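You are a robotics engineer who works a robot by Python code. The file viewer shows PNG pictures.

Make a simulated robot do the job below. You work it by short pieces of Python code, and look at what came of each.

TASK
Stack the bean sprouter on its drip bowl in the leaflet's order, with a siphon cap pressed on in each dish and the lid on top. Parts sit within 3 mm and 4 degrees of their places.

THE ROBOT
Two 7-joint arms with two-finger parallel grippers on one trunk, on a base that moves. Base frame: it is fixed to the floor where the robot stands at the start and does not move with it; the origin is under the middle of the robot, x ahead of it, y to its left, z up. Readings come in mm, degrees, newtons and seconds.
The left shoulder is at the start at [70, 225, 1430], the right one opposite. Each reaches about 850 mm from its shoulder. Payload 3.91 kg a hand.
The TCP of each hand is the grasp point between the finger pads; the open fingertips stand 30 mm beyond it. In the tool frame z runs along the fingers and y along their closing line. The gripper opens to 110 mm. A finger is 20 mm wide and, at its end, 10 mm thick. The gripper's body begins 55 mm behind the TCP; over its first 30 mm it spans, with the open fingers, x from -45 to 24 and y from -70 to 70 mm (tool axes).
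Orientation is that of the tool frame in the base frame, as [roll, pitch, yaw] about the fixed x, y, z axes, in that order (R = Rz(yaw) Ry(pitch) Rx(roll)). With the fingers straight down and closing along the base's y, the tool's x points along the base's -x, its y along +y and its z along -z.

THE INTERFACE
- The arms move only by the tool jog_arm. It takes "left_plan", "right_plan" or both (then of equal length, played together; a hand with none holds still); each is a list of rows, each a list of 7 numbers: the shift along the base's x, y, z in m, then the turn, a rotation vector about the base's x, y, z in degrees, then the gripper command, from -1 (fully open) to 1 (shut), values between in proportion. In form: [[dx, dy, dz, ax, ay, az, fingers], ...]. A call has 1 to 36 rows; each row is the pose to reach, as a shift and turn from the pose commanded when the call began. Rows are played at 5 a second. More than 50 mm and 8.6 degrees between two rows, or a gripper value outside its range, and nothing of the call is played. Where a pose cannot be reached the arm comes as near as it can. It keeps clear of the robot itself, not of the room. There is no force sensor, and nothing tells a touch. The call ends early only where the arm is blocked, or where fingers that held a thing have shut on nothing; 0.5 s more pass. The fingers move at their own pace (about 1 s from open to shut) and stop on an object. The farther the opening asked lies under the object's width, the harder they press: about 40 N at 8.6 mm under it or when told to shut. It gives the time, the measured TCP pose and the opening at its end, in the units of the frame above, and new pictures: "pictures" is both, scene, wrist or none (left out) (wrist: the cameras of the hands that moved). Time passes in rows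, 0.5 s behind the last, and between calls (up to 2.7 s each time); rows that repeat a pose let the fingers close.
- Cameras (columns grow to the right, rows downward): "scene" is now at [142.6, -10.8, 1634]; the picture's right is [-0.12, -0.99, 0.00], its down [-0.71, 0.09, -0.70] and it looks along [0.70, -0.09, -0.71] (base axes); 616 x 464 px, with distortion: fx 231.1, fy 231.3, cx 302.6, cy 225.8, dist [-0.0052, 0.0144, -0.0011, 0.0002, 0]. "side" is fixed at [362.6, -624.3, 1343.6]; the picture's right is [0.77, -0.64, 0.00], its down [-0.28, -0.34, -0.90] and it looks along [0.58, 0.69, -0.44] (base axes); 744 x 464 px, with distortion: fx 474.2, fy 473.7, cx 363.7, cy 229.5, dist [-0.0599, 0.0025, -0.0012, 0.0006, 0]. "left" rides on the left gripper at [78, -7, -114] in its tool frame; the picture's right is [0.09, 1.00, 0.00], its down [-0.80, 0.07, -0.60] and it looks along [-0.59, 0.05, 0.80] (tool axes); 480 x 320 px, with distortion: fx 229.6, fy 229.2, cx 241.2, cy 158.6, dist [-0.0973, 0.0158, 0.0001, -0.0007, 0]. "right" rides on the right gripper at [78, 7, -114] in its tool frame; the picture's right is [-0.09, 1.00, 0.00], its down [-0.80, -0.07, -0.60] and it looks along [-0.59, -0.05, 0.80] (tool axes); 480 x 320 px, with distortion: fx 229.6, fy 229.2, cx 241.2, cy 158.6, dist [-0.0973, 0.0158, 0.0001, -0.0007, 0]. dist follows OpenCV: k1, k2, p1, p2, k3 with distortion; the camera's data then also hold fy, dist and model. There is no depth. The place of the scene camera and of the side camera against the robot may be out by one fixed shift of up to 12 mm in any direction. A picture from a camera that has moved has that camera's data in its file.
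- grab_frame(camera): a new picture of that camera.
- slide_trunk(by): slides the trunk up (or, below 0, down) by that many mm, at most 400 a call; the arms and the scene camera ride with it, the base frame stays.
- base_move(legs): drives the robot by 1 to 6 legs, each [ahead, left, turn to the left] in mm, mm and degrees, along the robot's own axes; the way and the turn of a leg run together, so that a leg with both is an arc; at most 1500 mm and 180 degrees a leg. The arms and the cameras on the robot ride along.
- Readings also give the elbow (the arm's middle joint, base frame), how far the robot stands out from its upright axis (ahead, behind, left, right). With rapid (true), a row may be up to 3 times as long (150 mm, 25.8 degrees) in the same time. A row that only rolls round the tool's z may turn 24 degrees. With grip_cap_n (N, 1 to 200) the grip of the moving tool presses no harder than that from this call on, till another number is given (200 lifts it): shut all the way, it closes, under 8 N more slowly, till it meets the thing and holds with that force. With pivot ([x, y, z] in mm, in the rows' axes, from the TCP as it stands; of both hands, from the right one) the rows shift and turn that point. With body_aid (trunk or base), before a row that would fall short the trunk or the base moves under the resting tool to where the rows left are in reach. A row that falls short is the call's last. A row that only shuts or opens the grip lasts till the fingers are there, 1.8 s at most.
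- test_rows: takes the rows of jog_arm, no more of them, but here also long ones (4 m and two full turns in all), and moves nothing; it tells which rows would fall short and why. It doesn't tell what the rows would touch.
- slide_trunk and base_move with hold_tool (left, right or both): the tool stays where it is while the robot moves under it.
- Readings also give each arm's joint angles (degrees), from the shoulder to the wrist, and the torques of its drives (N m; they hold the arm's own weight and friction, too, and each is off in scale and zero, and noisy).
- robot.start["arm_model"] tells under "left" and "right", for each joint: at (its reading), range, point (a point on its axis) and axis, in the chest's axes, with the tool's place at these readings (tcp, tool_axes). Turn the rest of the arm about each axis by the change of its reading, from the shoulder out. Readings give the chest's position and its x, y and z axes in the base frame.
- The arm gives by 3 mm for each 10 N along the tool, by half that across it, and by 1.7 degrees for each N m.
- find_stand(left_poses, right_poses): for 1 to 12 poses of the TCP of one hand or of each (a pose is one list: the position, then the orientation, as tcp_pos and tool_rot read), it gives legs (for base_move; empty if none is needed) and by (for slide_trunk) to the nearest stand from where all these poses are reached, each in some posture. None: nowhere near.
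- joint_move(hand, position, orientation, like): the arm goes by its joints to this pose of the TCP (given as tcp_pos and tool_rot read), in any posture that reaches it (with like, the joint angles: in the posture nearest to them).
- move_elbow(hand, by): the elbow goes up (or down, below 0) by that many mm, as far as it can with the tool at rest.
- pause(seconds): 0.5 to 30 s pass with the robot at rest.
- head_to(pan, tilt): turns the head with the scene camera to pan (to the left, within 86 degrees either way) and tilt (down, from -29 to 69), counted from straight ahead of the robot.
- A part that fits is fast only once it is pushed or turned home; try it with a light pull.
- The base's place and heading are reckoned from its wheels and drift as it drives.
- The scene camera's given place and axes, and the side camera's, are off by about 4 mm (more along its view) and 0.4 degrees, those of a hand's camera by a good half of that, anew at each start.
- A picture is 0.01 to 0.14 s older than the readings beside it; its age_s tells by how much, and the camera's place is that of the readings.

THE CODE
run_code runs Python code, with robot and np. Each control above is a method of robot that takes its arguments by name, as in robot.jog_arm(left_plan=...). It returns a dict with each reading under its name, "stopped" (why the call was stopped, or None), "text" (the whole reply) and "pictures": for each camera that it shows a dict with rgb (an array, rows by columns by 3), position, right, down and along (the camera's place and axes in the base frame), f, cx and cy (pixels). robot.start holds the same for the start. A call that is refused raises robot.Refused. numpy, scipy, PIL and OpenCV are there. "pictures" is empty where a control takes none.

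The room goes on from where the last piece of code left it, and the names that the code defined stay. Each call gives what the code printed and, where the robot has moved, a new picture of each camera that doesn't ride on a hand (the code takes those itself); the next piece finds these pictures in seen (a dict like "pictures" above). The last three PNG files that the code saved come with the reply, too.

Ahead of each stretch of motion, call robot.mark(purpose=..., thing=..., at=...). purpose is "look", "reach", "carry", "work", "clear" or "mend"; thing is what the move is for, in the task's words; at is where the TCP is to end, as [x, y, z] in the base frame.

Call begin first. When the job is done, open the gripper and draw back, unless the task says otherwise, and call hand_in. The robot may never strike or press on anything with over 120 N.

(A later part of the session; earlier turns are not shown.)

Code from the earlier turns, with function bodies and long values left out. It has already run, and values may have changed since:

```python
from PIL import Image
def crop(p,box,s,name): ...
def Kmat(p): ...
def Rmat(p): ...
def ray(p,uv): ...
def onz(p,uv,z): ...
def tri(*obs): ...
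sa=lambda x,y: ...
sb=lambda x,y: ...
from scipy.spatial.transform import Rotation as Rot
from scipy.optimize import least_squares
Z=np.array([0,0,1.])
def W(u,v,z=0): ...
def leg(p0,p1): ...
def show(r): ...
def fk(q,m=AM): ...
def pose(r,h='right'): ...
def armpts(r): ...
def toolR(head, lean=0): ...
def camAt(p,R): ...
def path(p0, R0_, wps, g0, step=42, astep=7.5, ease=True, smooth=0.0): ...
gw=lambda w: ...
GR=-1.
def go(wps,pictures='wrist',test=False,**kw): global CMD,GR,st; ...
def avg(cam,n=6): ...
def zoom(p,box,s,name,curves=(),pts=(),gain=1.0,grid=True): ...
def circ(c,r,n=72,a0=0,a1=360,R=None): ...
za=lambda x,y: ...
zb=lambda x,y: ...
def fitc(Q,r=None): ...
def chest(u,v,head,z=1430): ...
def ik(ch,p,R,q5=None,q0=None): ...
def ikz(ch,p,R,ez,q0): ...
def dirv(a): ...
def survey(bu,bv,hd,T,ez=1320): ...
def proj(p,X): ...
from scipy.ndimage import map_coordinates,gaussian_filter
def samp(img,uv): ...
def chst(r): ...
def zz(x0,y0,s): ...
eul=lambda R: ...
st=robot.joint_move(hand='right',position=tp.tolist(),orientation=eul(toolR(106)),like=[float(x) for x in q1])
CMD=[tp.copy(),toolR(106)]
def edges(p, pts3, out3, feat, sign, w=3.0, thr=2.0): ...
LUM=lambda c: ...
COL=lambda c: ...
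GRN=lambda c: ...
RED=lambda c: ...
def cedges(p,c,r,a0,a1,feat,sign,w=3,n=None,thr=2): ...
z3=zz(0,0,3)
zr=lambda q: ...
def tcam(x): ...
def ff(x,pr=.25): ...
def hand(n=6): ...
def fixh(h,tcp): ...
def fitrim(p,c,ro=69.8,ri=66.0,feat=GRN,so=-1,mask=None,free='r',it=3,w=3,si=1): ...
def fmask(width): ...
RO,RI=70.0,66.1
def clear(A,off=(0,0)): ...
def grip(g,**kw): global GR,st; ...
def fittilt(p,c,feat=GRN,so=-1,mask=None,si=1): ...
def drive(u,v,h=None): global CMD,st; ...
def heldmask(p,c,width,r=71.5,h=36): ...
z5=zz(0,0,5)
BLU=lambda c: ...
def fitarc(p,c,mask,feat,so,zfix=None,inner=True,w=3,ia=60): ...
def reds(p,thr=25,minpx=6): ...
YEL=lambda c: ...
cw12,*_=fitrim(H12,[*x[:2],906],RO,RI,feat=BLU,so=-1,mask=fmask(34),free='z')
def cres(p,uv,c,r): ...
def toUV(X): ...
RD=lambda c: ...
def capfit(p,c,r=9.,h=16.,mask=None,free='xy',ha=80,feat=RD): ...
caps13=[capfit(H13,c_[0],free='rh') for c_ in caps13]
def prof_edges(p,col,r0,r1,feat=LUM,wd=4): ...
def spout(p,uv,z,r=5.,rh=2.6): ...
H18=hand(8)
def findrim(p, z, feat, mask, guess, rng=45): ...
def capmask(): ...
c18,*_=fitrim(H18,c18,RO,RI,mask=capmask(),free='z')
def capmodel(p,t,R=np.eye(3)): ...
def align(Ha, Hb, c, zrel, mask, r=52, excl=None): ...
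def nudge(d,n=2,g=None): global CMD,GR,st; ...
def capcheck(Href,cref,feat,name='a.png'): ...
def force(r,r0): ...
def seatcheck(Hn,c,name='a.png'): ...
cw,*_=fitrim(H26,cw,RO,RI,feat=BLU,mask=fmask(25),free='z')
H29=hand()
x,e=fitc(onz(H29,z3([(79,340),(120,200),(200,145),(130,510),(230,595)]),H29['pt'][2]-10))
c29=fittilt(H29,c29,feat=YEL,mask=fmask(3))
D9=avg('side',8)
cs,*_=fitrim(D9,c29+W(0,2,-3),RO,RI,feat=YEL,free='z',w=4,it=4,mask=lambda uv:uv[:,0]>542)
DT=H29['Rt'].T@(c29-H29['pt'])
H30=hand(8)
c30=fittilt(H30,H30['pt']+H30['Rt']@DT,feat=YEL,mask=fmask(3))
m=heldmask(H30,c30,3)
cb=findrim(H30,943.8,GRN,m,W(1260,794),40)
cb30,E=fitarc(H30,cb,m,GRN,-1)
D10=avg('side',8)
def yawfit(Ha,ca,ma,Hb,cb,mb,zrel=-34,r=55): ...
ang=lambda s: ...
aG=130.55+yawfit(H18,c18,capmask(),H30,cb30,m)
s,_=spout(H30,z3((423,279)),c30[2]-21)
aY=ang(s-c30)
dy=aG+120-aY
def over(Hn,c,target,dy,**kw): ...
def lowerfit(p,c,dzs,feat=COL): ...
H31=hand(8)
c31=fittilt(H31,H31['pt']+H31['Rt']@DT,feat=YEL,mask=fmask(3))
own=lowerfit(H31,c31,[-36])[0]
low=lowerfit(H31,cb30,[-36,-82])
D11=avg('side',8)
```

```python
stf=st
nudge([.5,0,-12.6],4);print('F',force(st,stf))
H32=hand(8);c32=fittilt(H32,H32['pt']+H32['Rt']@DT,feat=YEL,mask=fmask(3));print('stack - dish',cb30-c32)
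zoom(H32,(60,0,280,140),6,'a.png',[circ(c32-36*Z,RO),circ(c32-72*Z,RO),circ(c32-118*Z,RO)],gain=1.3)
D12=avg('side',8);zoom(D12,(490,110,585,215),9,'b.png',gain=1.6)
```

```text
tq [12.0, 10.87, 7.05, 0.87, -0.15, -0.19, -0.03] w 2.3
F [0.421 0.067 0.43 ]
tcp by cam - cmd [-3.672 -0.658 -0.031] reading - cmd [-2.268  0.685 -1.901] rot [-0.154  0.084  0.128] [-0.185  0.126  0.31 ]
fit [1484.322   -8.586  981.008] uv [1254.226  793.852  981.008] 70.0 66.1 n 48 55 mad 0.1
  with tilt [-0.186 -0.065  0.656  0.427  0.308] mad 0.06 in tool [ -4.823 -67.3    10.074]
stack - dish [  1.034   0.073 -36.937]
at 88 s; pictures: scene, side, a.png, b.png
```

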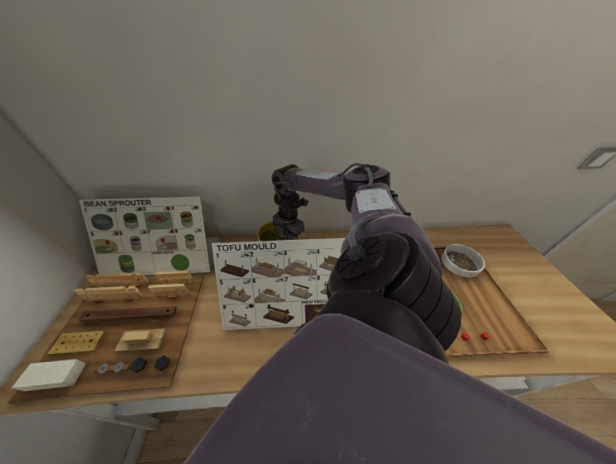

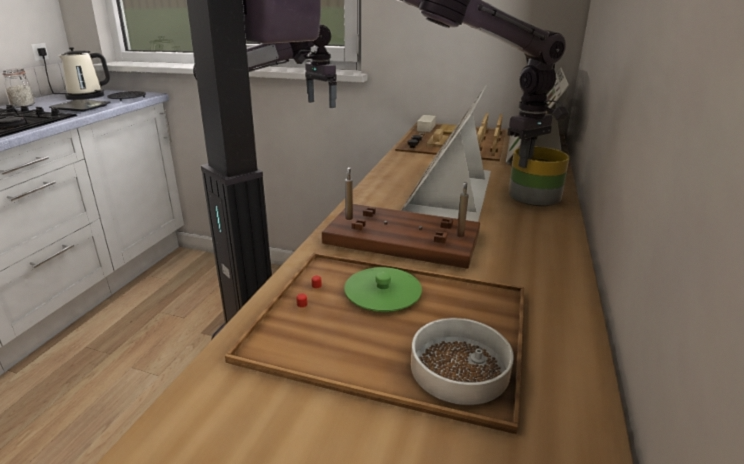

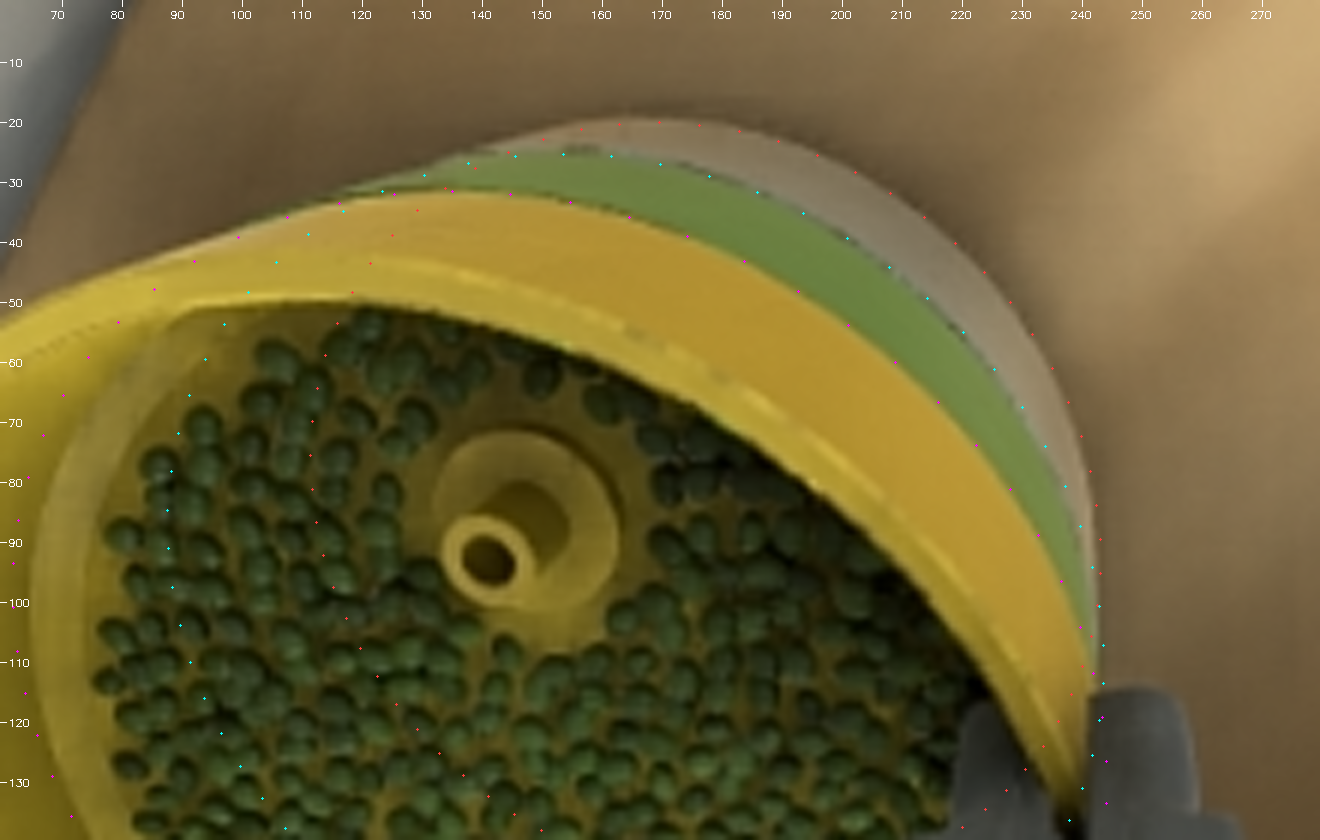

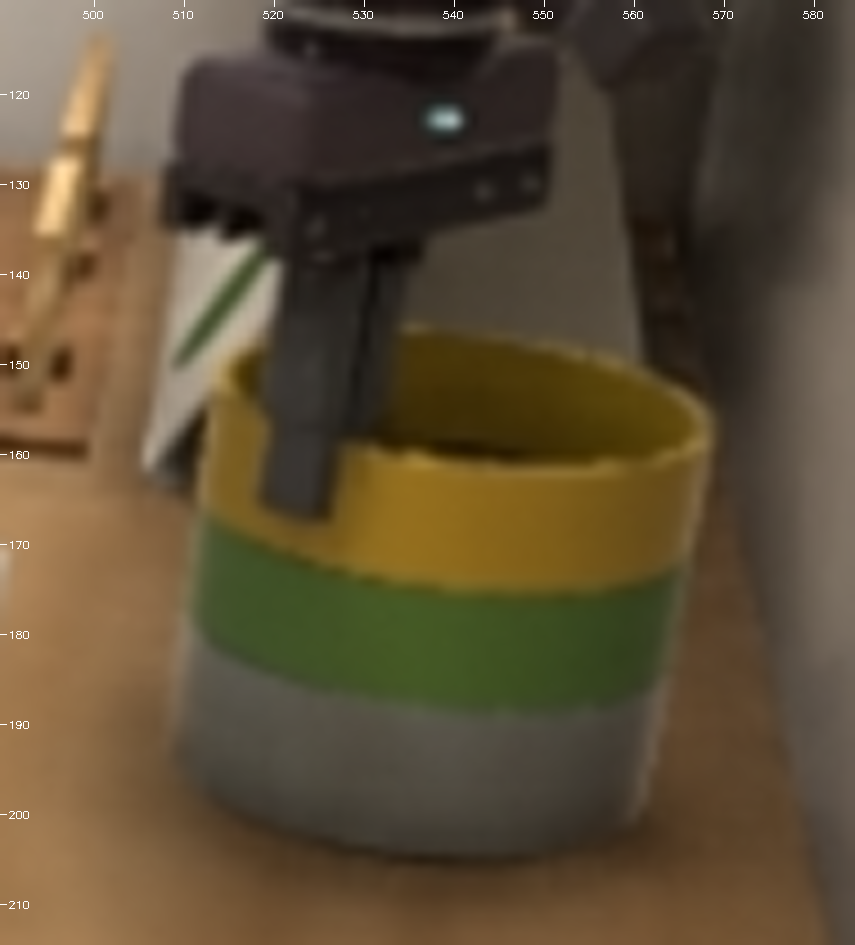

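```python
robot.mark(purpose='clear',thing='yellow dish',at=(CMD[0]+[0,0,45]).tolist())
grip(gw(20))
go([(CMD[0]+[0,0,26],CMD[1],gw(20)),(CMD[0]+[0,0,45],CMD[1],gw(34))],step=22);show(st)
H33=hand(8);c33=fittilt(H33,c32,feat=YEL,mask=fmask(34))
s,_=spout(H33,proj(H33,c33+36*dirv(250)-21*Z),c33[2]-21);print(ang(s-c33));lowerfit(H33,c33,[-36,-72,-118])
zoom(H33,(0,0,300,210),5,'a.png',[circ(c33,RO),circ(c33-36*Z,RO),circ(c33-72*Z,RO)],gain=1.3)
```

```text
width 19.9 None
stopped None
time_s 90.1
right_tcp_pos [1417.9, -3.7, 1036.5]
right_tool_rot [179.9, -0.2, -98.0]
right_gripper_width 34.5
right_joint angles [47.4, 74.2, -58.1, 63.8, -76.6, -5.6, -5.9]
right_joint torques [11.69, 9.89, 7.51, 0.48, -0.13, -0.17, -0.04]
right_elbow [1148.1, 72.3, 1369.2]
robot x, y, heading [997.3, 584.5, 0.1]
chest position [998.8, 577.3, 1429.2]
tcp uv [1200.487  754.51  1036.5  ] base uv [1155.496   32.804    0.   ]
tcp by cam - cmd [-4.359  1.42   0.718] reading - cmd [-2.768 -0.015  0.299] rot [-0.101  0.155 -0.288] [-0.184  0.127 -0.19 ]
fit [1485.082   -5.881  979.843] uv [1256.305  791.961  979.843] 70.0 66.1 n 91 98 mad 0.11
  with tilt [ 0.062 -0.036 -0.081  0.302 -0.066] mad 0.07 in tool [ -6.228 -68.735  56.895]
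spout [1472.805  -39.726  958.843] 4.97 2.68 36 36 0.05
250.06166490132682
 lower edge -36 [1485.131   -5.742  979.843] 50 0.04
 lower edge -72 [1485.75    -7.279  979.843] 50 0.12
 lower edge -118 [1485.709   -6.706  979.843] 50 0.03
at 90 s; pictures: scene, side, a.png
```

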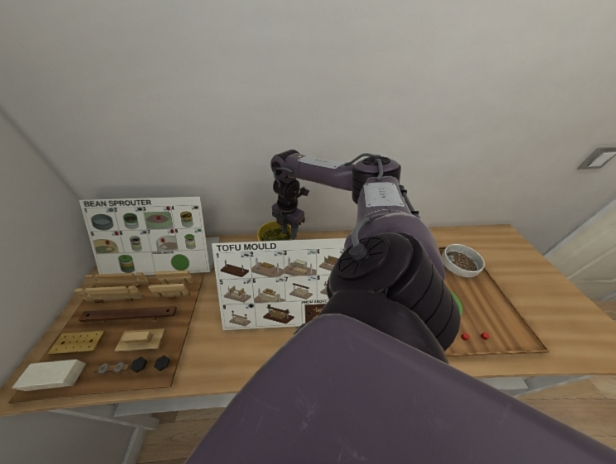

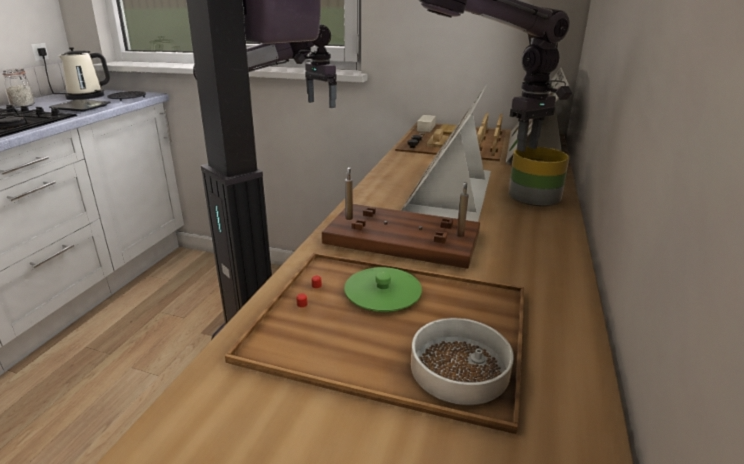

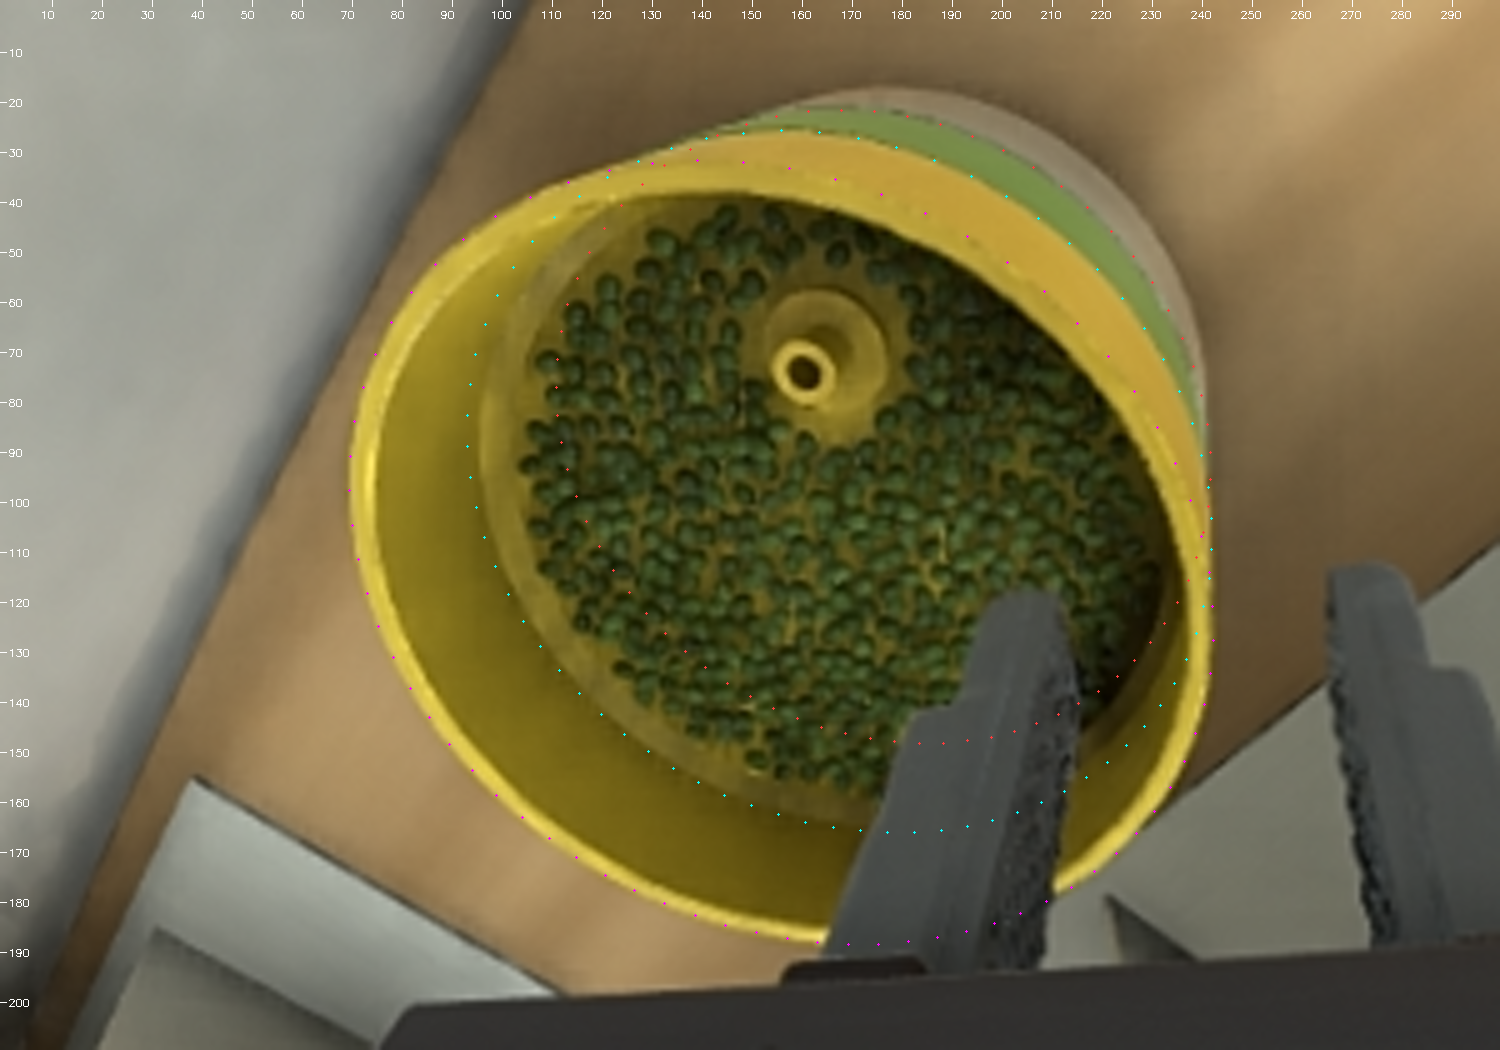

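```python
print('back edge',toUV(onz(H33,z5([(535,3),(330,370),(150,770)]),861.5)))
robot.mark(purpose='reach',thing='siphon cap',at=W(650,403,900).tolist())
drive(435,38)
H34=hand(6)
cw=findrim(H34,905.6,BLU,fmask(34),cw,30);cw,*_=fitrim(H34,cw,RO,RI,feat=BLU,mask=fmask(34),free='xy')
S5=avg('scene',4)
for c_,n in reds(S5): print(c_,n,toUV(onz(S5,c_,875)))
print('cap2 by white',toUV(caps13[1][0]-cw12+cw))
zoom(H34,(0,0,480,220),3,'a.png',[circ(cw,RO)],gain=1.2)
```

```text
back edge [[1244.37   908.057  861.5  ]
 [1353.795  909.955  861.5  ]
 [1526.627  908.908  861.5  ]]
stopped None
time_s 94.5
right_tcp_pos [799.0, -382.7, 1036.9]
right_tool_rot [179.8, -0.1, -99.1]
right_gripper_width 34.5
right_joint angles [47.3, 74.2, -58.2, 63.7, -76.6, -5.5, -5.9]
right_joint torques [11.71, 9.64, 7.47, 0.77, -0.18, -0.16, 0.01]
right_elbow [533.5, -302.0, 1372.6]
robot x, y, heading [386.4, 205.0, -0.7]
chest position [391.8, 204.9, 1429.0]
tcp uv [ 474.79   747.953 1036.9  ] base uv [436.319  30.911   0.   ]
cmd-meas [ 5.903  0.351 -0.699]
tcp by cam - cmd [-5.101 -1.415  1.808] reading - cmd [-5.903 -0.351  0.699] rot [-0.042  0.108 -0.407] [-0.068  0.213 -0.43 ]
fit [ 790.086 -307.498  905.6  ] uv [507.082 679.455 905.6  ] 70.0 66.1 n 45 73 mad 0.25
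[257.78  350.512] 41 [590.947 403.782 875.   ]
[236.789 351.842] 38 [654.043 405.227 875.   ]
cap2 by white [651.636 395.359 865.106]
at 94 s; pictures: scene, side, a.png
```

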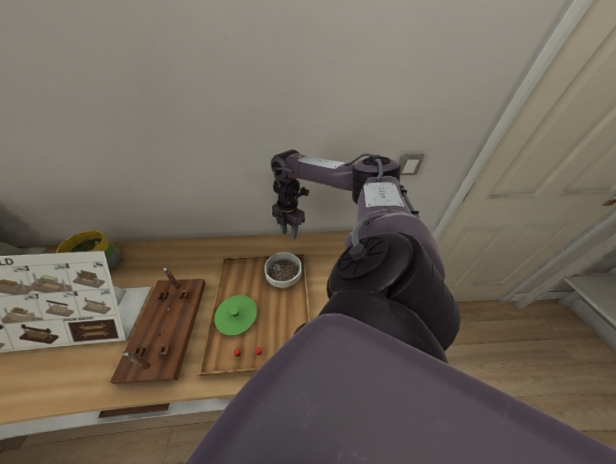

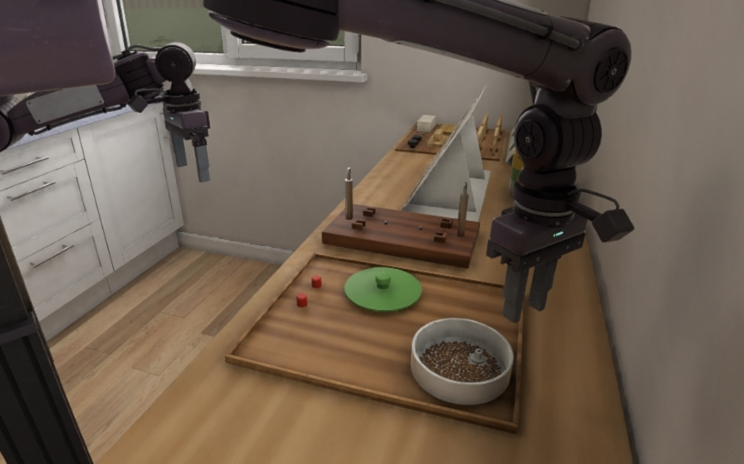

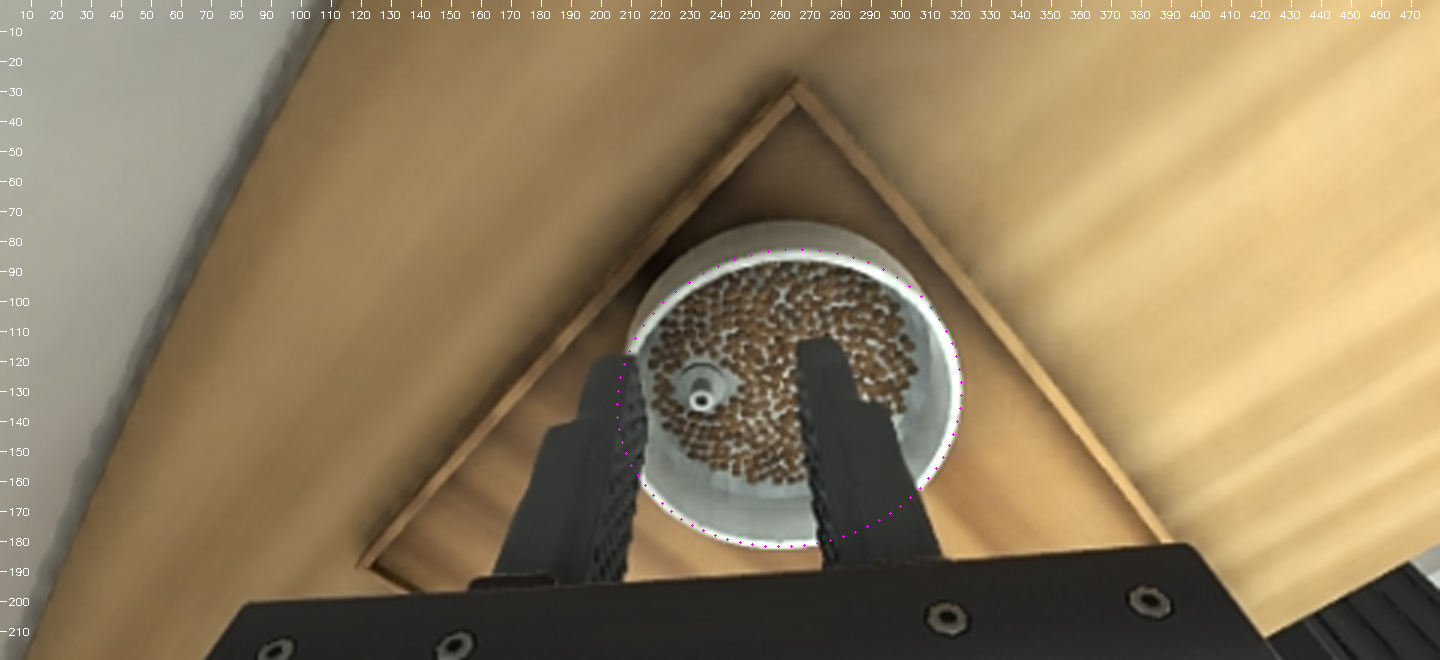

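```python
def sync(Hn):
    global CMD
    y=np.mean([Rot.from_matrix(R@CMD[1].T).as_rotvec()[2] for R in(Hn['Rt'],Hn['tcp'][1])])
    CMD=[(Hn['pt']+Hn['tcp'][0])/2,Rot.from_euler('z',y).as_matrix()@CMD[1]]
sync(H34)
go([(W(652,396,930),toolR(68),gw(34))]);show(st)
H35=hand(8)
ks=[capfit(H35,onz(H35,c_,874)-8.5*Z,free='rh')[0] for c_,n in reds(H35,minpx=150)]
zoom(H35,(0,0,480,220),3,'a.png',[circ(k,9,20) for k in ks],gain=1.2)
```

```text
stopped None
time_s 98.0
right_tcp_pos [763.2, 10.2, 927.9]
right_tool_rot [179.8, -0.3, -111.6]
right_gripper_width 34.5
right_joint angles [36.1, 44.8, -66.3, 97.0, -74.7, -37.1, 60.0]
right_joint torques [11.63, 3.6, 6.6, 4.37, -0.11, -0.03, 0.04]
right_elbow [592.9, -217.5, 1250.5]
robot x, y, heading [386.3, 205.0, -0.7]
chest position [392.2, 206.0, 1428.4]
tcp uv [652.635 395.784 927.9  ] base uv [436.234  30.858   0.   ]
tcp by cam - cmd [ 0.503  0.67  -2.247] reading - cmd [ 0.425  0.52  -2.1  ] rot [-0.117  0.332  0.303] [-0.204  0.297  0.399]
cap [709.936 -23.499 865.5  ] uv [589.607 396.137 865.5  ] r 8.76 h 17.62 30 30 mad 0.08 tool [50.919 36.761 62.631]
cap [763.501   8.86  865.5  ] uv [652.18  397.081 865.5  ] r 8.94 h 16.04 30 30 mad 0.05 tool [ 1.051 -1.046 62.254]
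at 98 s; pictures: scene, side, a.png
```

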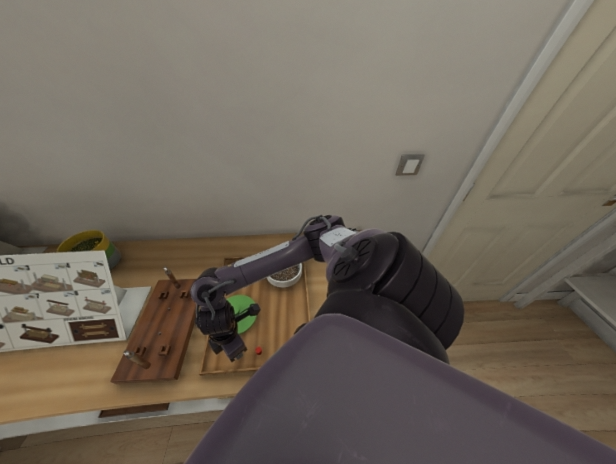

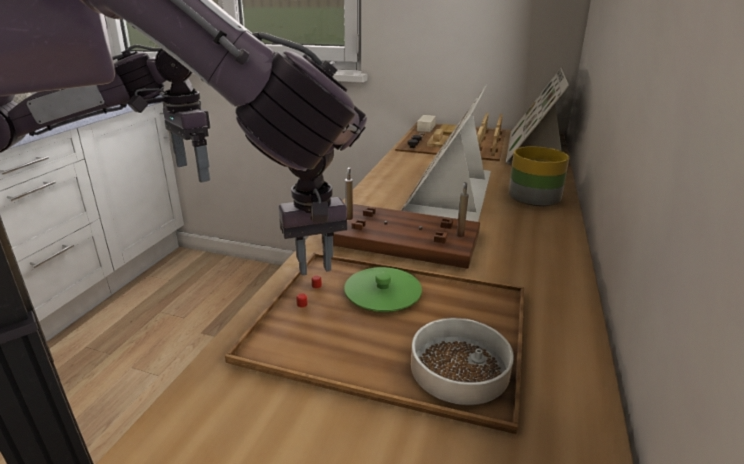

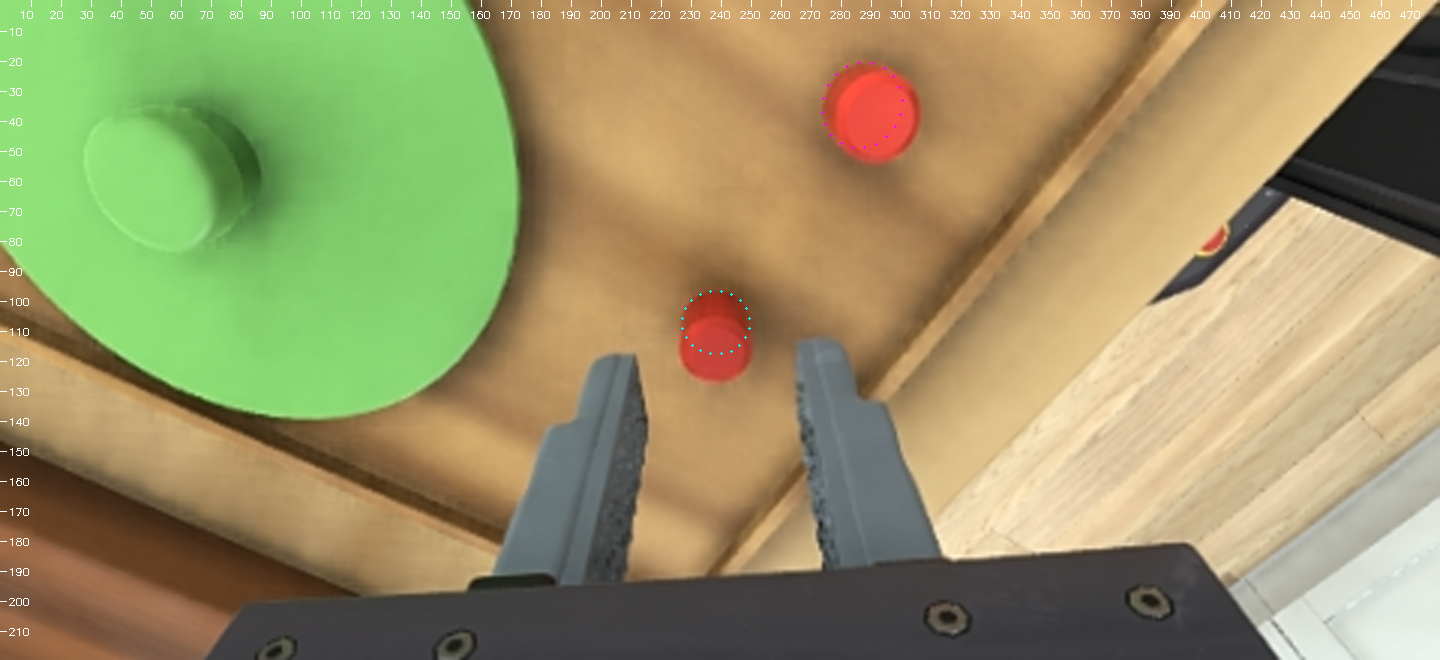

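```python
print('front rim',toUV(onz(H35,z3([(880,375),(1000,230)]),874)))
def takecap(Hn,k):
    global stf
    stf=st;d=k-(Hn['pt']+Hn['Rt']@[0,0,34.7])
    go([(CMD[0]+d,CMD[1],gw(30))],step=14);F=force(st,stf);print('F',F)
    Hg=hand(8);kk,_,_=capfit(Hg,k,free='xy');t=Hg['Rt'].T@(kk-Hg['pt'])
    assert np.abs(t-[0,0,34.7]).max()<3 and abs(F[2])<6
    grip(1.);assert 15<st['right_gripper_width']<19.5
    return Hg,t
H36,t36=takecap(H35,ks[1])
robot.mark(purpose='carry',thing='siphon cap',at=W(1227,815,982).tolist())
go([(CMD[0]+W(0,15,45),toolR(68),1.),(W(475,746,1040),toolR(68),1.)],smooth=.8);show(st)
H37=hand(8);print('clear at B',clear(armpts(st)+[750,0,0]))
KT=np.array([t36[0],-.1,t36[2]])
Image.fromarray(np.hstack([zoom(Hh,(218,102,262,158),11,None,capmodel(Hh,KT),gain=1.5) for Hh in (H36,H37)])).save('a.png')
```

```text
front rim [[639.005 354.219 874.   ]
 [593.344 353.882 874.   ]]
F [-0.255  0.053 -0.254]
tcp by cam - cmd [ 0.401 -0.205 -1.592] reading - cmd [ 0.101  0.839 -1.646] rot [-0.063  0.275  0.298] [-0.204  0.297  0.399]
cap [764.324   7.66  865.5  ] uv [652.243 398.534 865.5  ] r 9.0 h 16.0 30 30 mad 0.18 tool [-0.    -0.962 35.35 ]
width 17.3 None
stopped None
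time_s 103.2
right_tcp_pos [797.8, -382.3, 1036.9]
right_tool_rot [179.9, -0.3, -112.0]
right_gripper_width 17.3
right_joint angles [47.1, 75.2, -58.5, 65.5, -76.4, -5.2, 8.1]
right_joint torques [10.35, 10.76, 7.26, 1.04, -0.03, -0.16, 0.03]
right_elbow [528.6, -302.3, 1375.5]
robot x, y, heading [386.3, 205.0, -0.7]
chest position [391.4, 204.8, 1428.4]
tcp uv [ 473.985  746.978 1036.9  ] base uv [436.234  30.858   0.   ]
tcp by cam - cmd [-1.003 -0.256 -1.842] reading - cmd [-0.343 -1.368 -3.1  ] rot [-0.209  0.304 -0.113] [-0.241  0.205 -0.   ]
clear at B 120.30613412812924
at 103 s; pictures: scene, side, a.png
```

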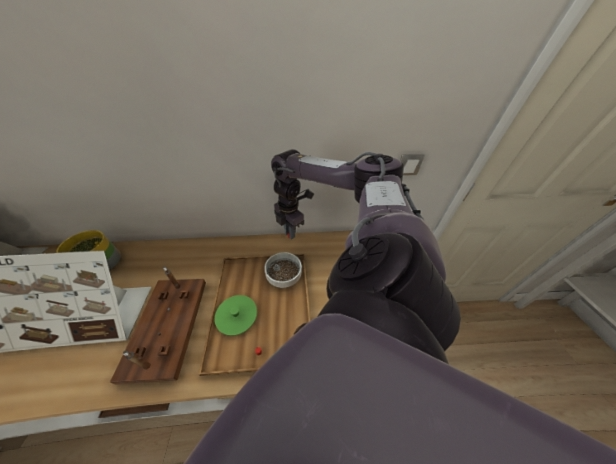

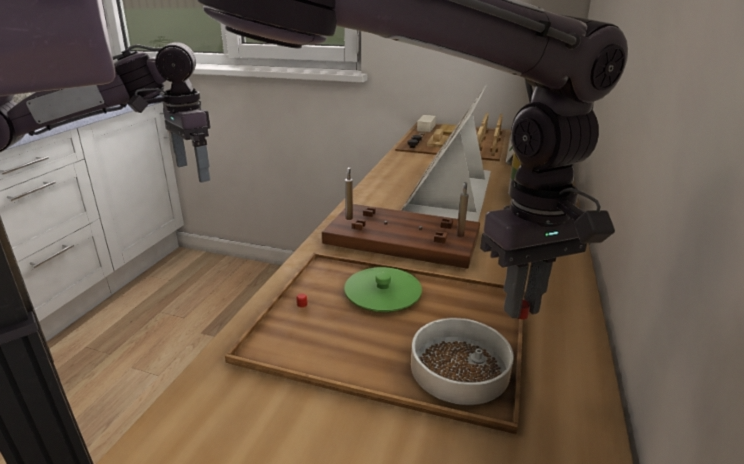

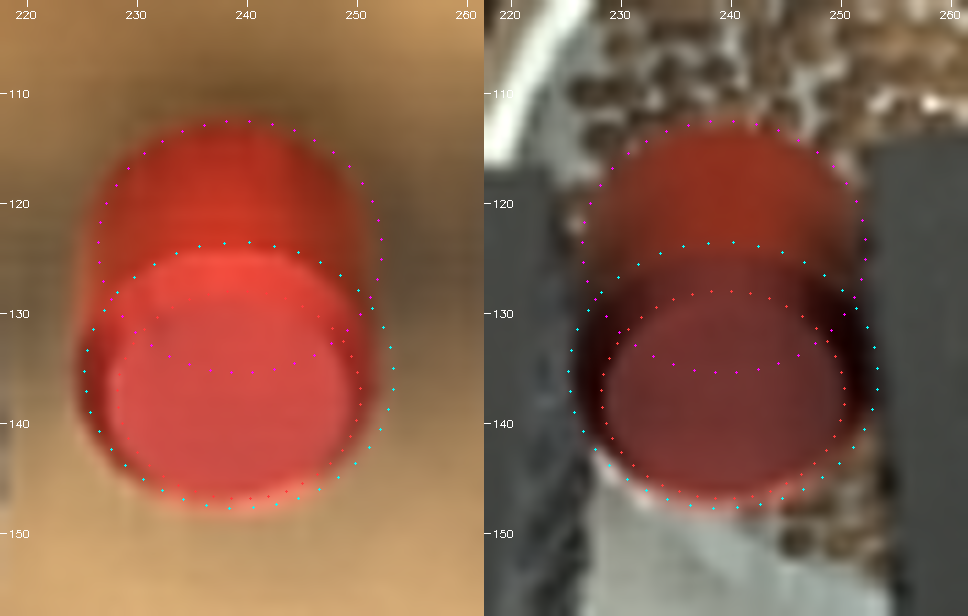

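```python
KT=np.array([-.3,-.1,35.1])
drive(1188,54);print('clear',clear(armpts(st)))
H38=hand(8);sync(H38)
c38=findrim(H38,979.8,YEL,capmask(),W(1256,792));c38,*_=fitrim(H38,c38,RO,RI,feat=YEL,mask=capmask(),free='z')
s38=c38+36*dirv(250)-21*Z
zoom(H38,(0,0,380,200),4,'a.png',[circ(c38,RO),circ(s38,5,24)],gain=1.3)
print(toUV(s38),toUV(s38-H38['pt']))
```

```text
stopped None
time_s 108.0
right_tcp_pos [1449.4, -9.0, 1036.7]
right_tool_rot [179.8, -0.3, -112.1]
right_gripper_width 17.3
right_joint angles [47.2, 75.0, -58.6, 65.2, -76.4, -5.2, 8.0]
right_joint torques [10.56, 10.95, 7.42, 1.08, -0.03, -0.03, 0.08]
right_elbow [1180.3, 69.2, 1374.2]
robot x, y, heading [1039.7, 586.4, -0.7]
chest position [1044.8, 578.5, 1429.3]
tcp uv [1224.392  775.697 1036.7  ] base uv [1192.46    53.662    0.   ]
cmd-meas [1.378 1.238 3.3  ]
clear 149.85783654123924
tcp by cam - cmd [-2.033 -0.088 -3.578] reading - cmd [-1.378 -1.238 -3.3  ] rot [-0.226  0.329 -0.084] [-0.203  0.298 -0.026]
fit [1484.352  -10.2    979.012] uv [1253.397  795.236  979.012] 70.0 66.1 n 71 82 mad 0.1
[1225.029  817.4    958.012] [  0.583  43.025 -78.411]
at 108 s; pictures: scene, side, a.png
```

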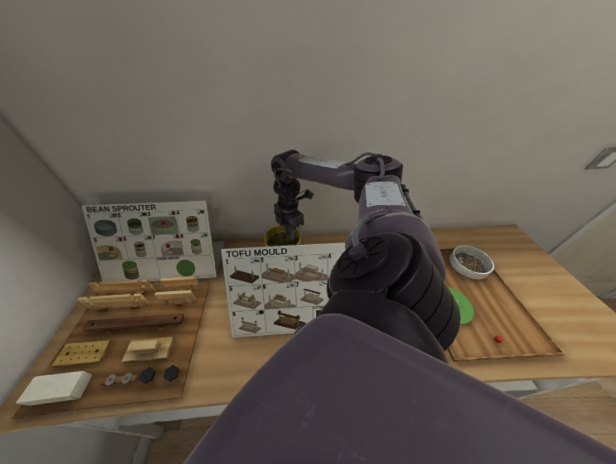

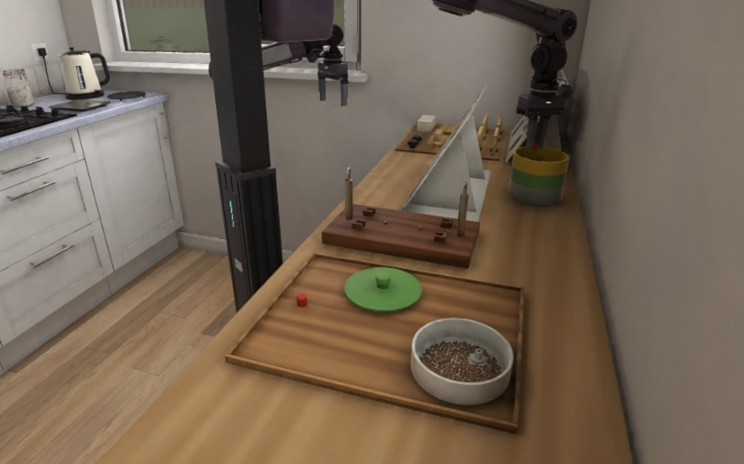

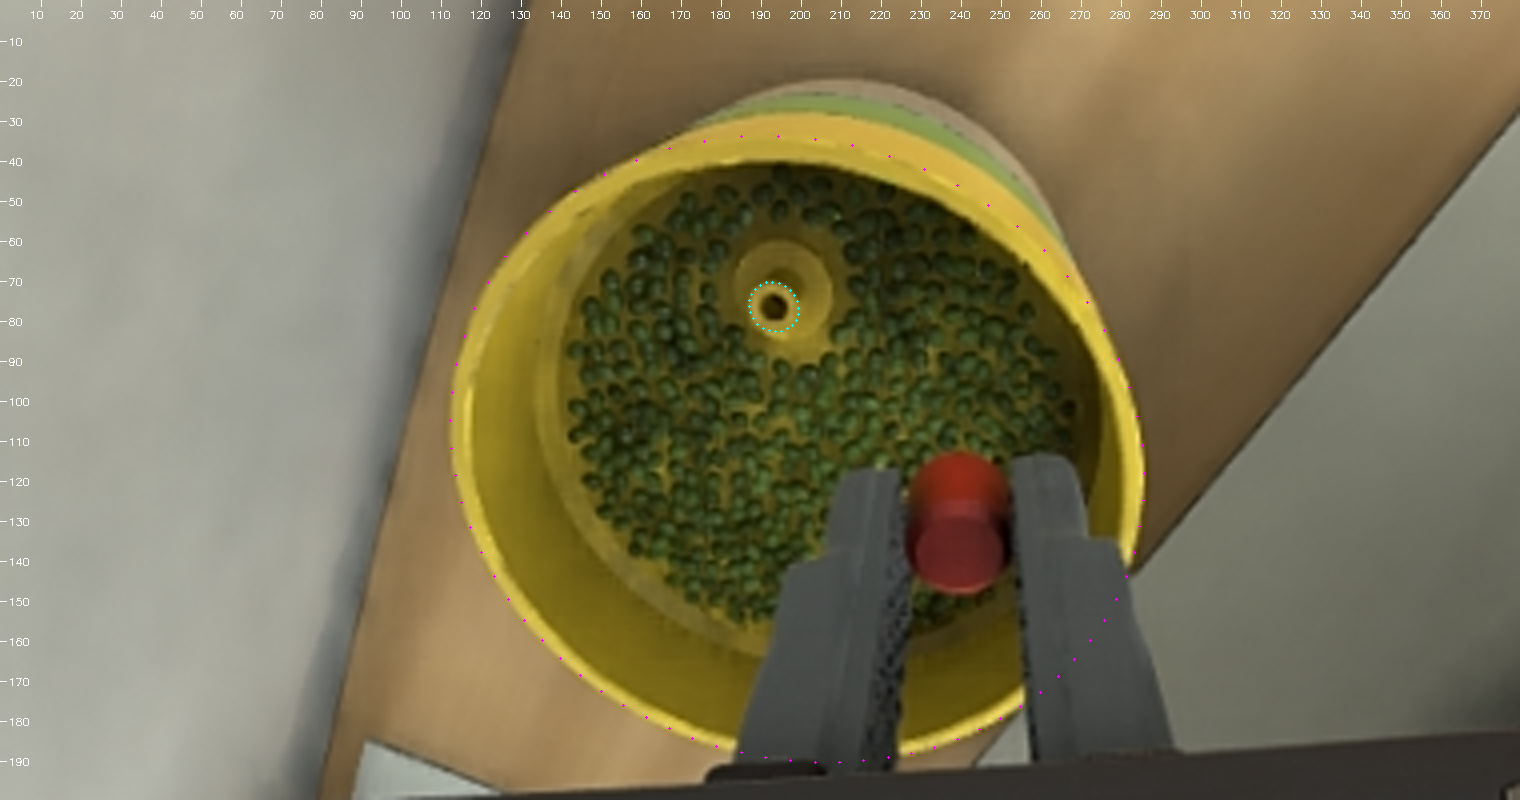

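```python
s38,_=spout(H38,proj(H38,s38),c38[2]-21);SP=s38-c38;print(SP,ang(SP))
d=s38-(H38['pt']+H38['Rt']@KT)+4.5*Z
go([(CMD[0]+d*[1,1,.45],CMD[1],1.),(CMD[0]+d,CMD[1],1.)],step=18,smooth=.6);show(st);print('clear',clear(armpts(st)))
H39,e=capcheck(H38,c38,YEL)
```

```text
spout [1472.112  -43.944  958.012] 4.98 2.69 36 32 0.07
[-12.24  -33.744 -21.   ] 250.06281733810306
stopped None
time_s 110.3
right_tcp_pos [1473.7, -44.7, 998.3]
right_tool_rot [179.8, -0.3, -112.2]
right_gripper_width 17.3
right_joint angles [53.1, 62.7, -61.8, 39.4, -74.1, -6.3, -6.8]
right_joint torques [12.6, 9.28, 5.19, 0.81, -0.18, -0.06, -0.04]
right_elbow [1231.0, 94.2, 1343.5]
robot x, y, heading [1039.7, 586.5, -0.7]
chest position [1044.3, 578.3, 1429.3]
tcp uv [1226.081  818.85   998.3  ] base uv [1192.513   53.577    0.   ]
clear 188.01162224288635
tcp by cam - cmd [0.163 1.478 2.475] reading - cmd [ 1.265 -0.079  0.548] rot [-0.121  0.204 -0.031] [-0.202  0.298 -0.071]
fit [1485.172   -9.961  980.553] uv [1254.218  795.468  980.553] 70.0 66.1 n 37 93 mad 0.16
spout - cap: rim [ 0.253 -0.729 -5.573] beans [ 0.436 -0.843 -5.745] 1.13
at 110 s; pictures: scene, side, a.png
```

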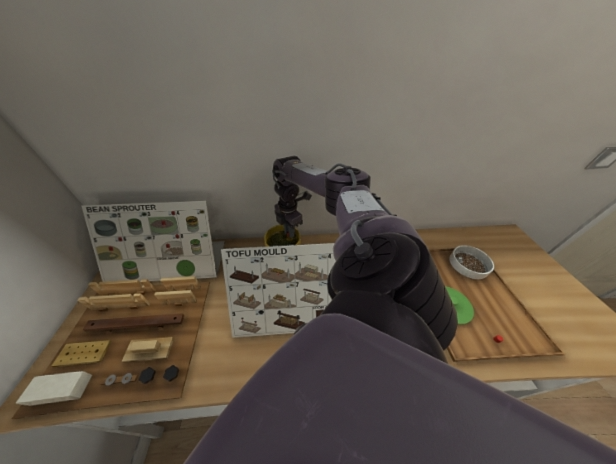

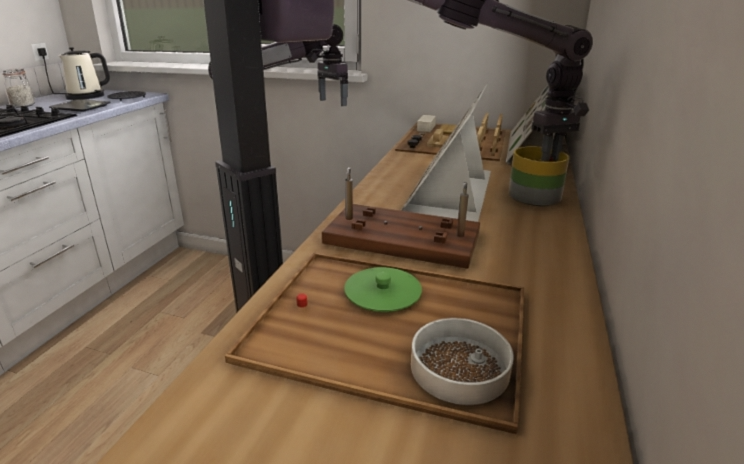

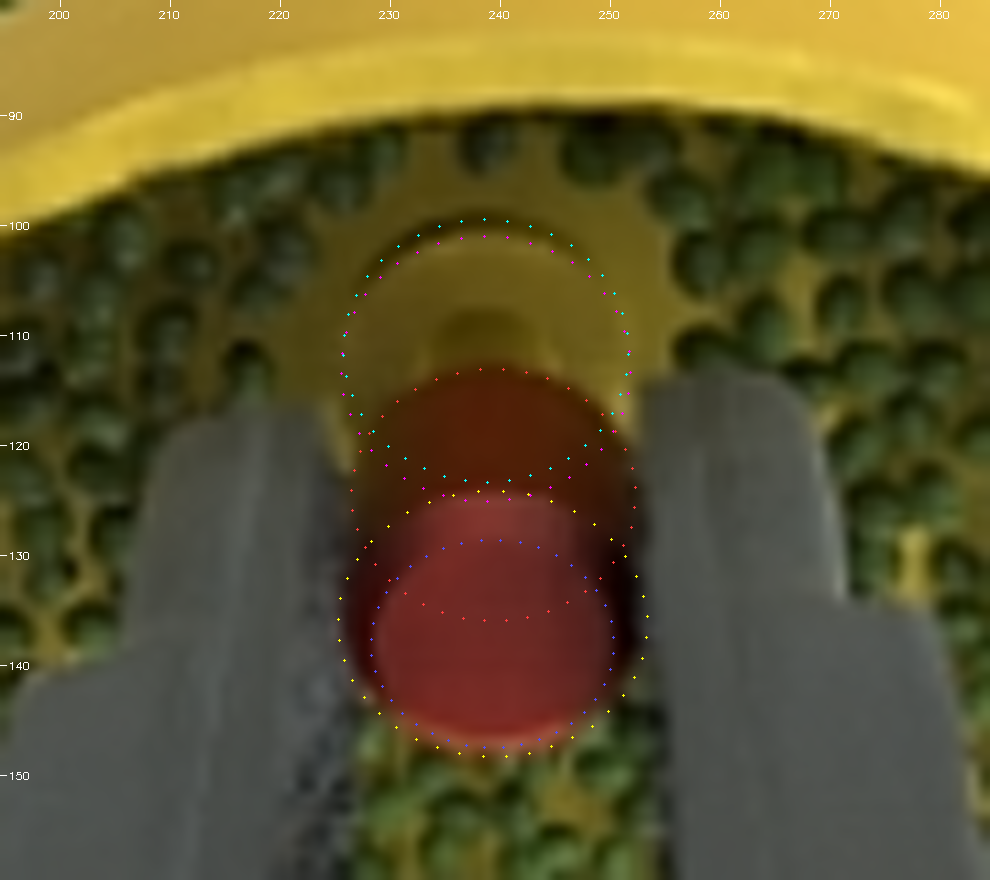

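```python
def rowsgo(ds):
    global st,CMD
    st=robot.jog_arm(right_plan=[[*[float(x)/1000 for x in d],0,0,0,GR] for d in ds])
    if st['stopped']: print('STOPPED',st['text']);CMD=list(pose(st))
    else: CMD[0]=CMD[0]+np.array(ds[-1])
    print('F',force(st,stf),'w',st['right_gripper_width'])
stf=st
robot.mark(purpose='work',thing='siphon cap',at=(CMD[0]-17*Z).tolist())
rowsgo([[e[0],e[1],z] for z in(-2,-4.5,-7.5,-10.5)])
H40,e=capcheck(H38,c38,YEL)
```

```text
F [-0.129 -0.081  0.481] w 17.3
tcp by cam - cmd [-1.269  0.221  1.513] reading - cmd [-0.78   0.006  1.648] rot [-0.355  0.17  -0.152] [-0.202  0.298 -0.071]
fit [1484.63   -10.579  978.759] uv [1253.432  795.706  978.759] 70.0 66.1 n 28 86 mad 0.19
spout - cap: rim [0.778 0.84  4.095] beans [0.923 0.72  4.051] 1.11
at 112 s; pictures: scene, side, a.png
```

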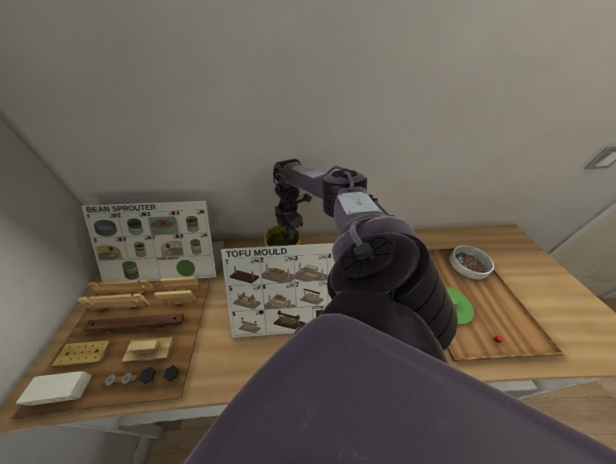

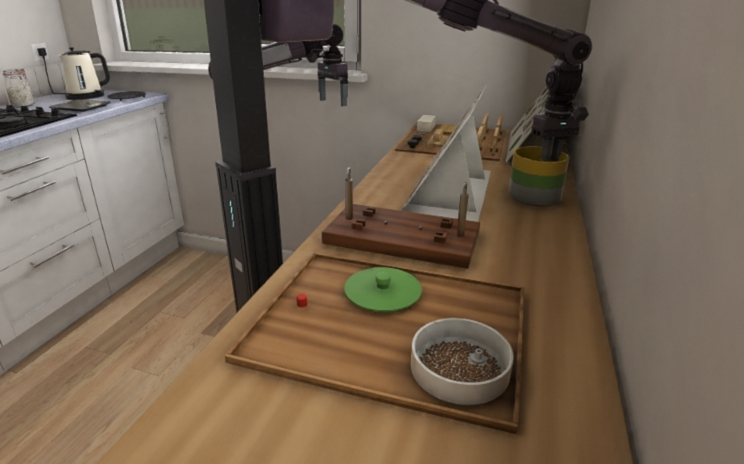

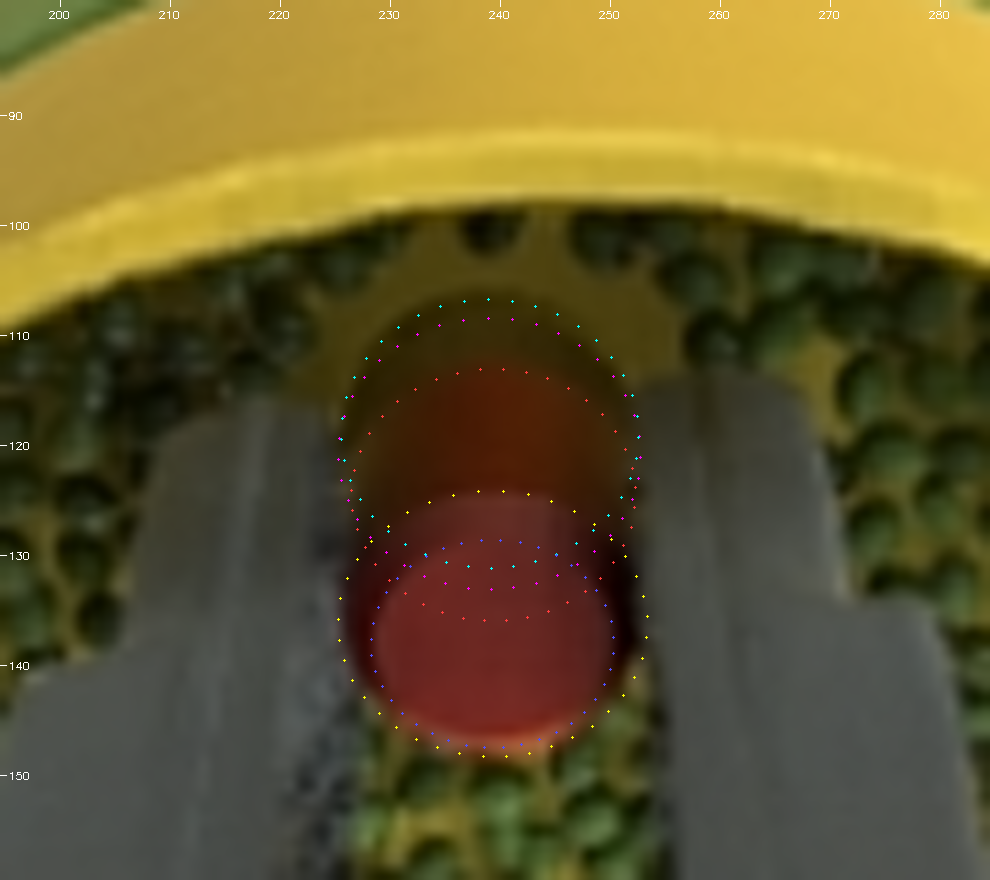

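```python
rowsgo([[.6,.5,z] for z in(-3.5,-7,-10.5,-14.5)])
H41,e=capcheck(H38,c38,YEL)
```

```text
F [-1.147 -0.745 19.19 ] w 17.3
tcp by cam - cmd [-1.059  0.451 10.506] reading - cmd [-1.38   0.606  9.948] rot [-0.375  0.145 -0.2  ] [-0.37   0.152 -0.27 ]
fit [1484.994  -10.109  979.359] uv [1253.99   795.499  979.359] 70.0 66.1 n 24 80 mad 0.23
spout - cap: rim [ 0.315  0.592 10.203] beans [0.567 0.794 9.723] 1.23
at 113 s; pictures: scene, side, a.png
```

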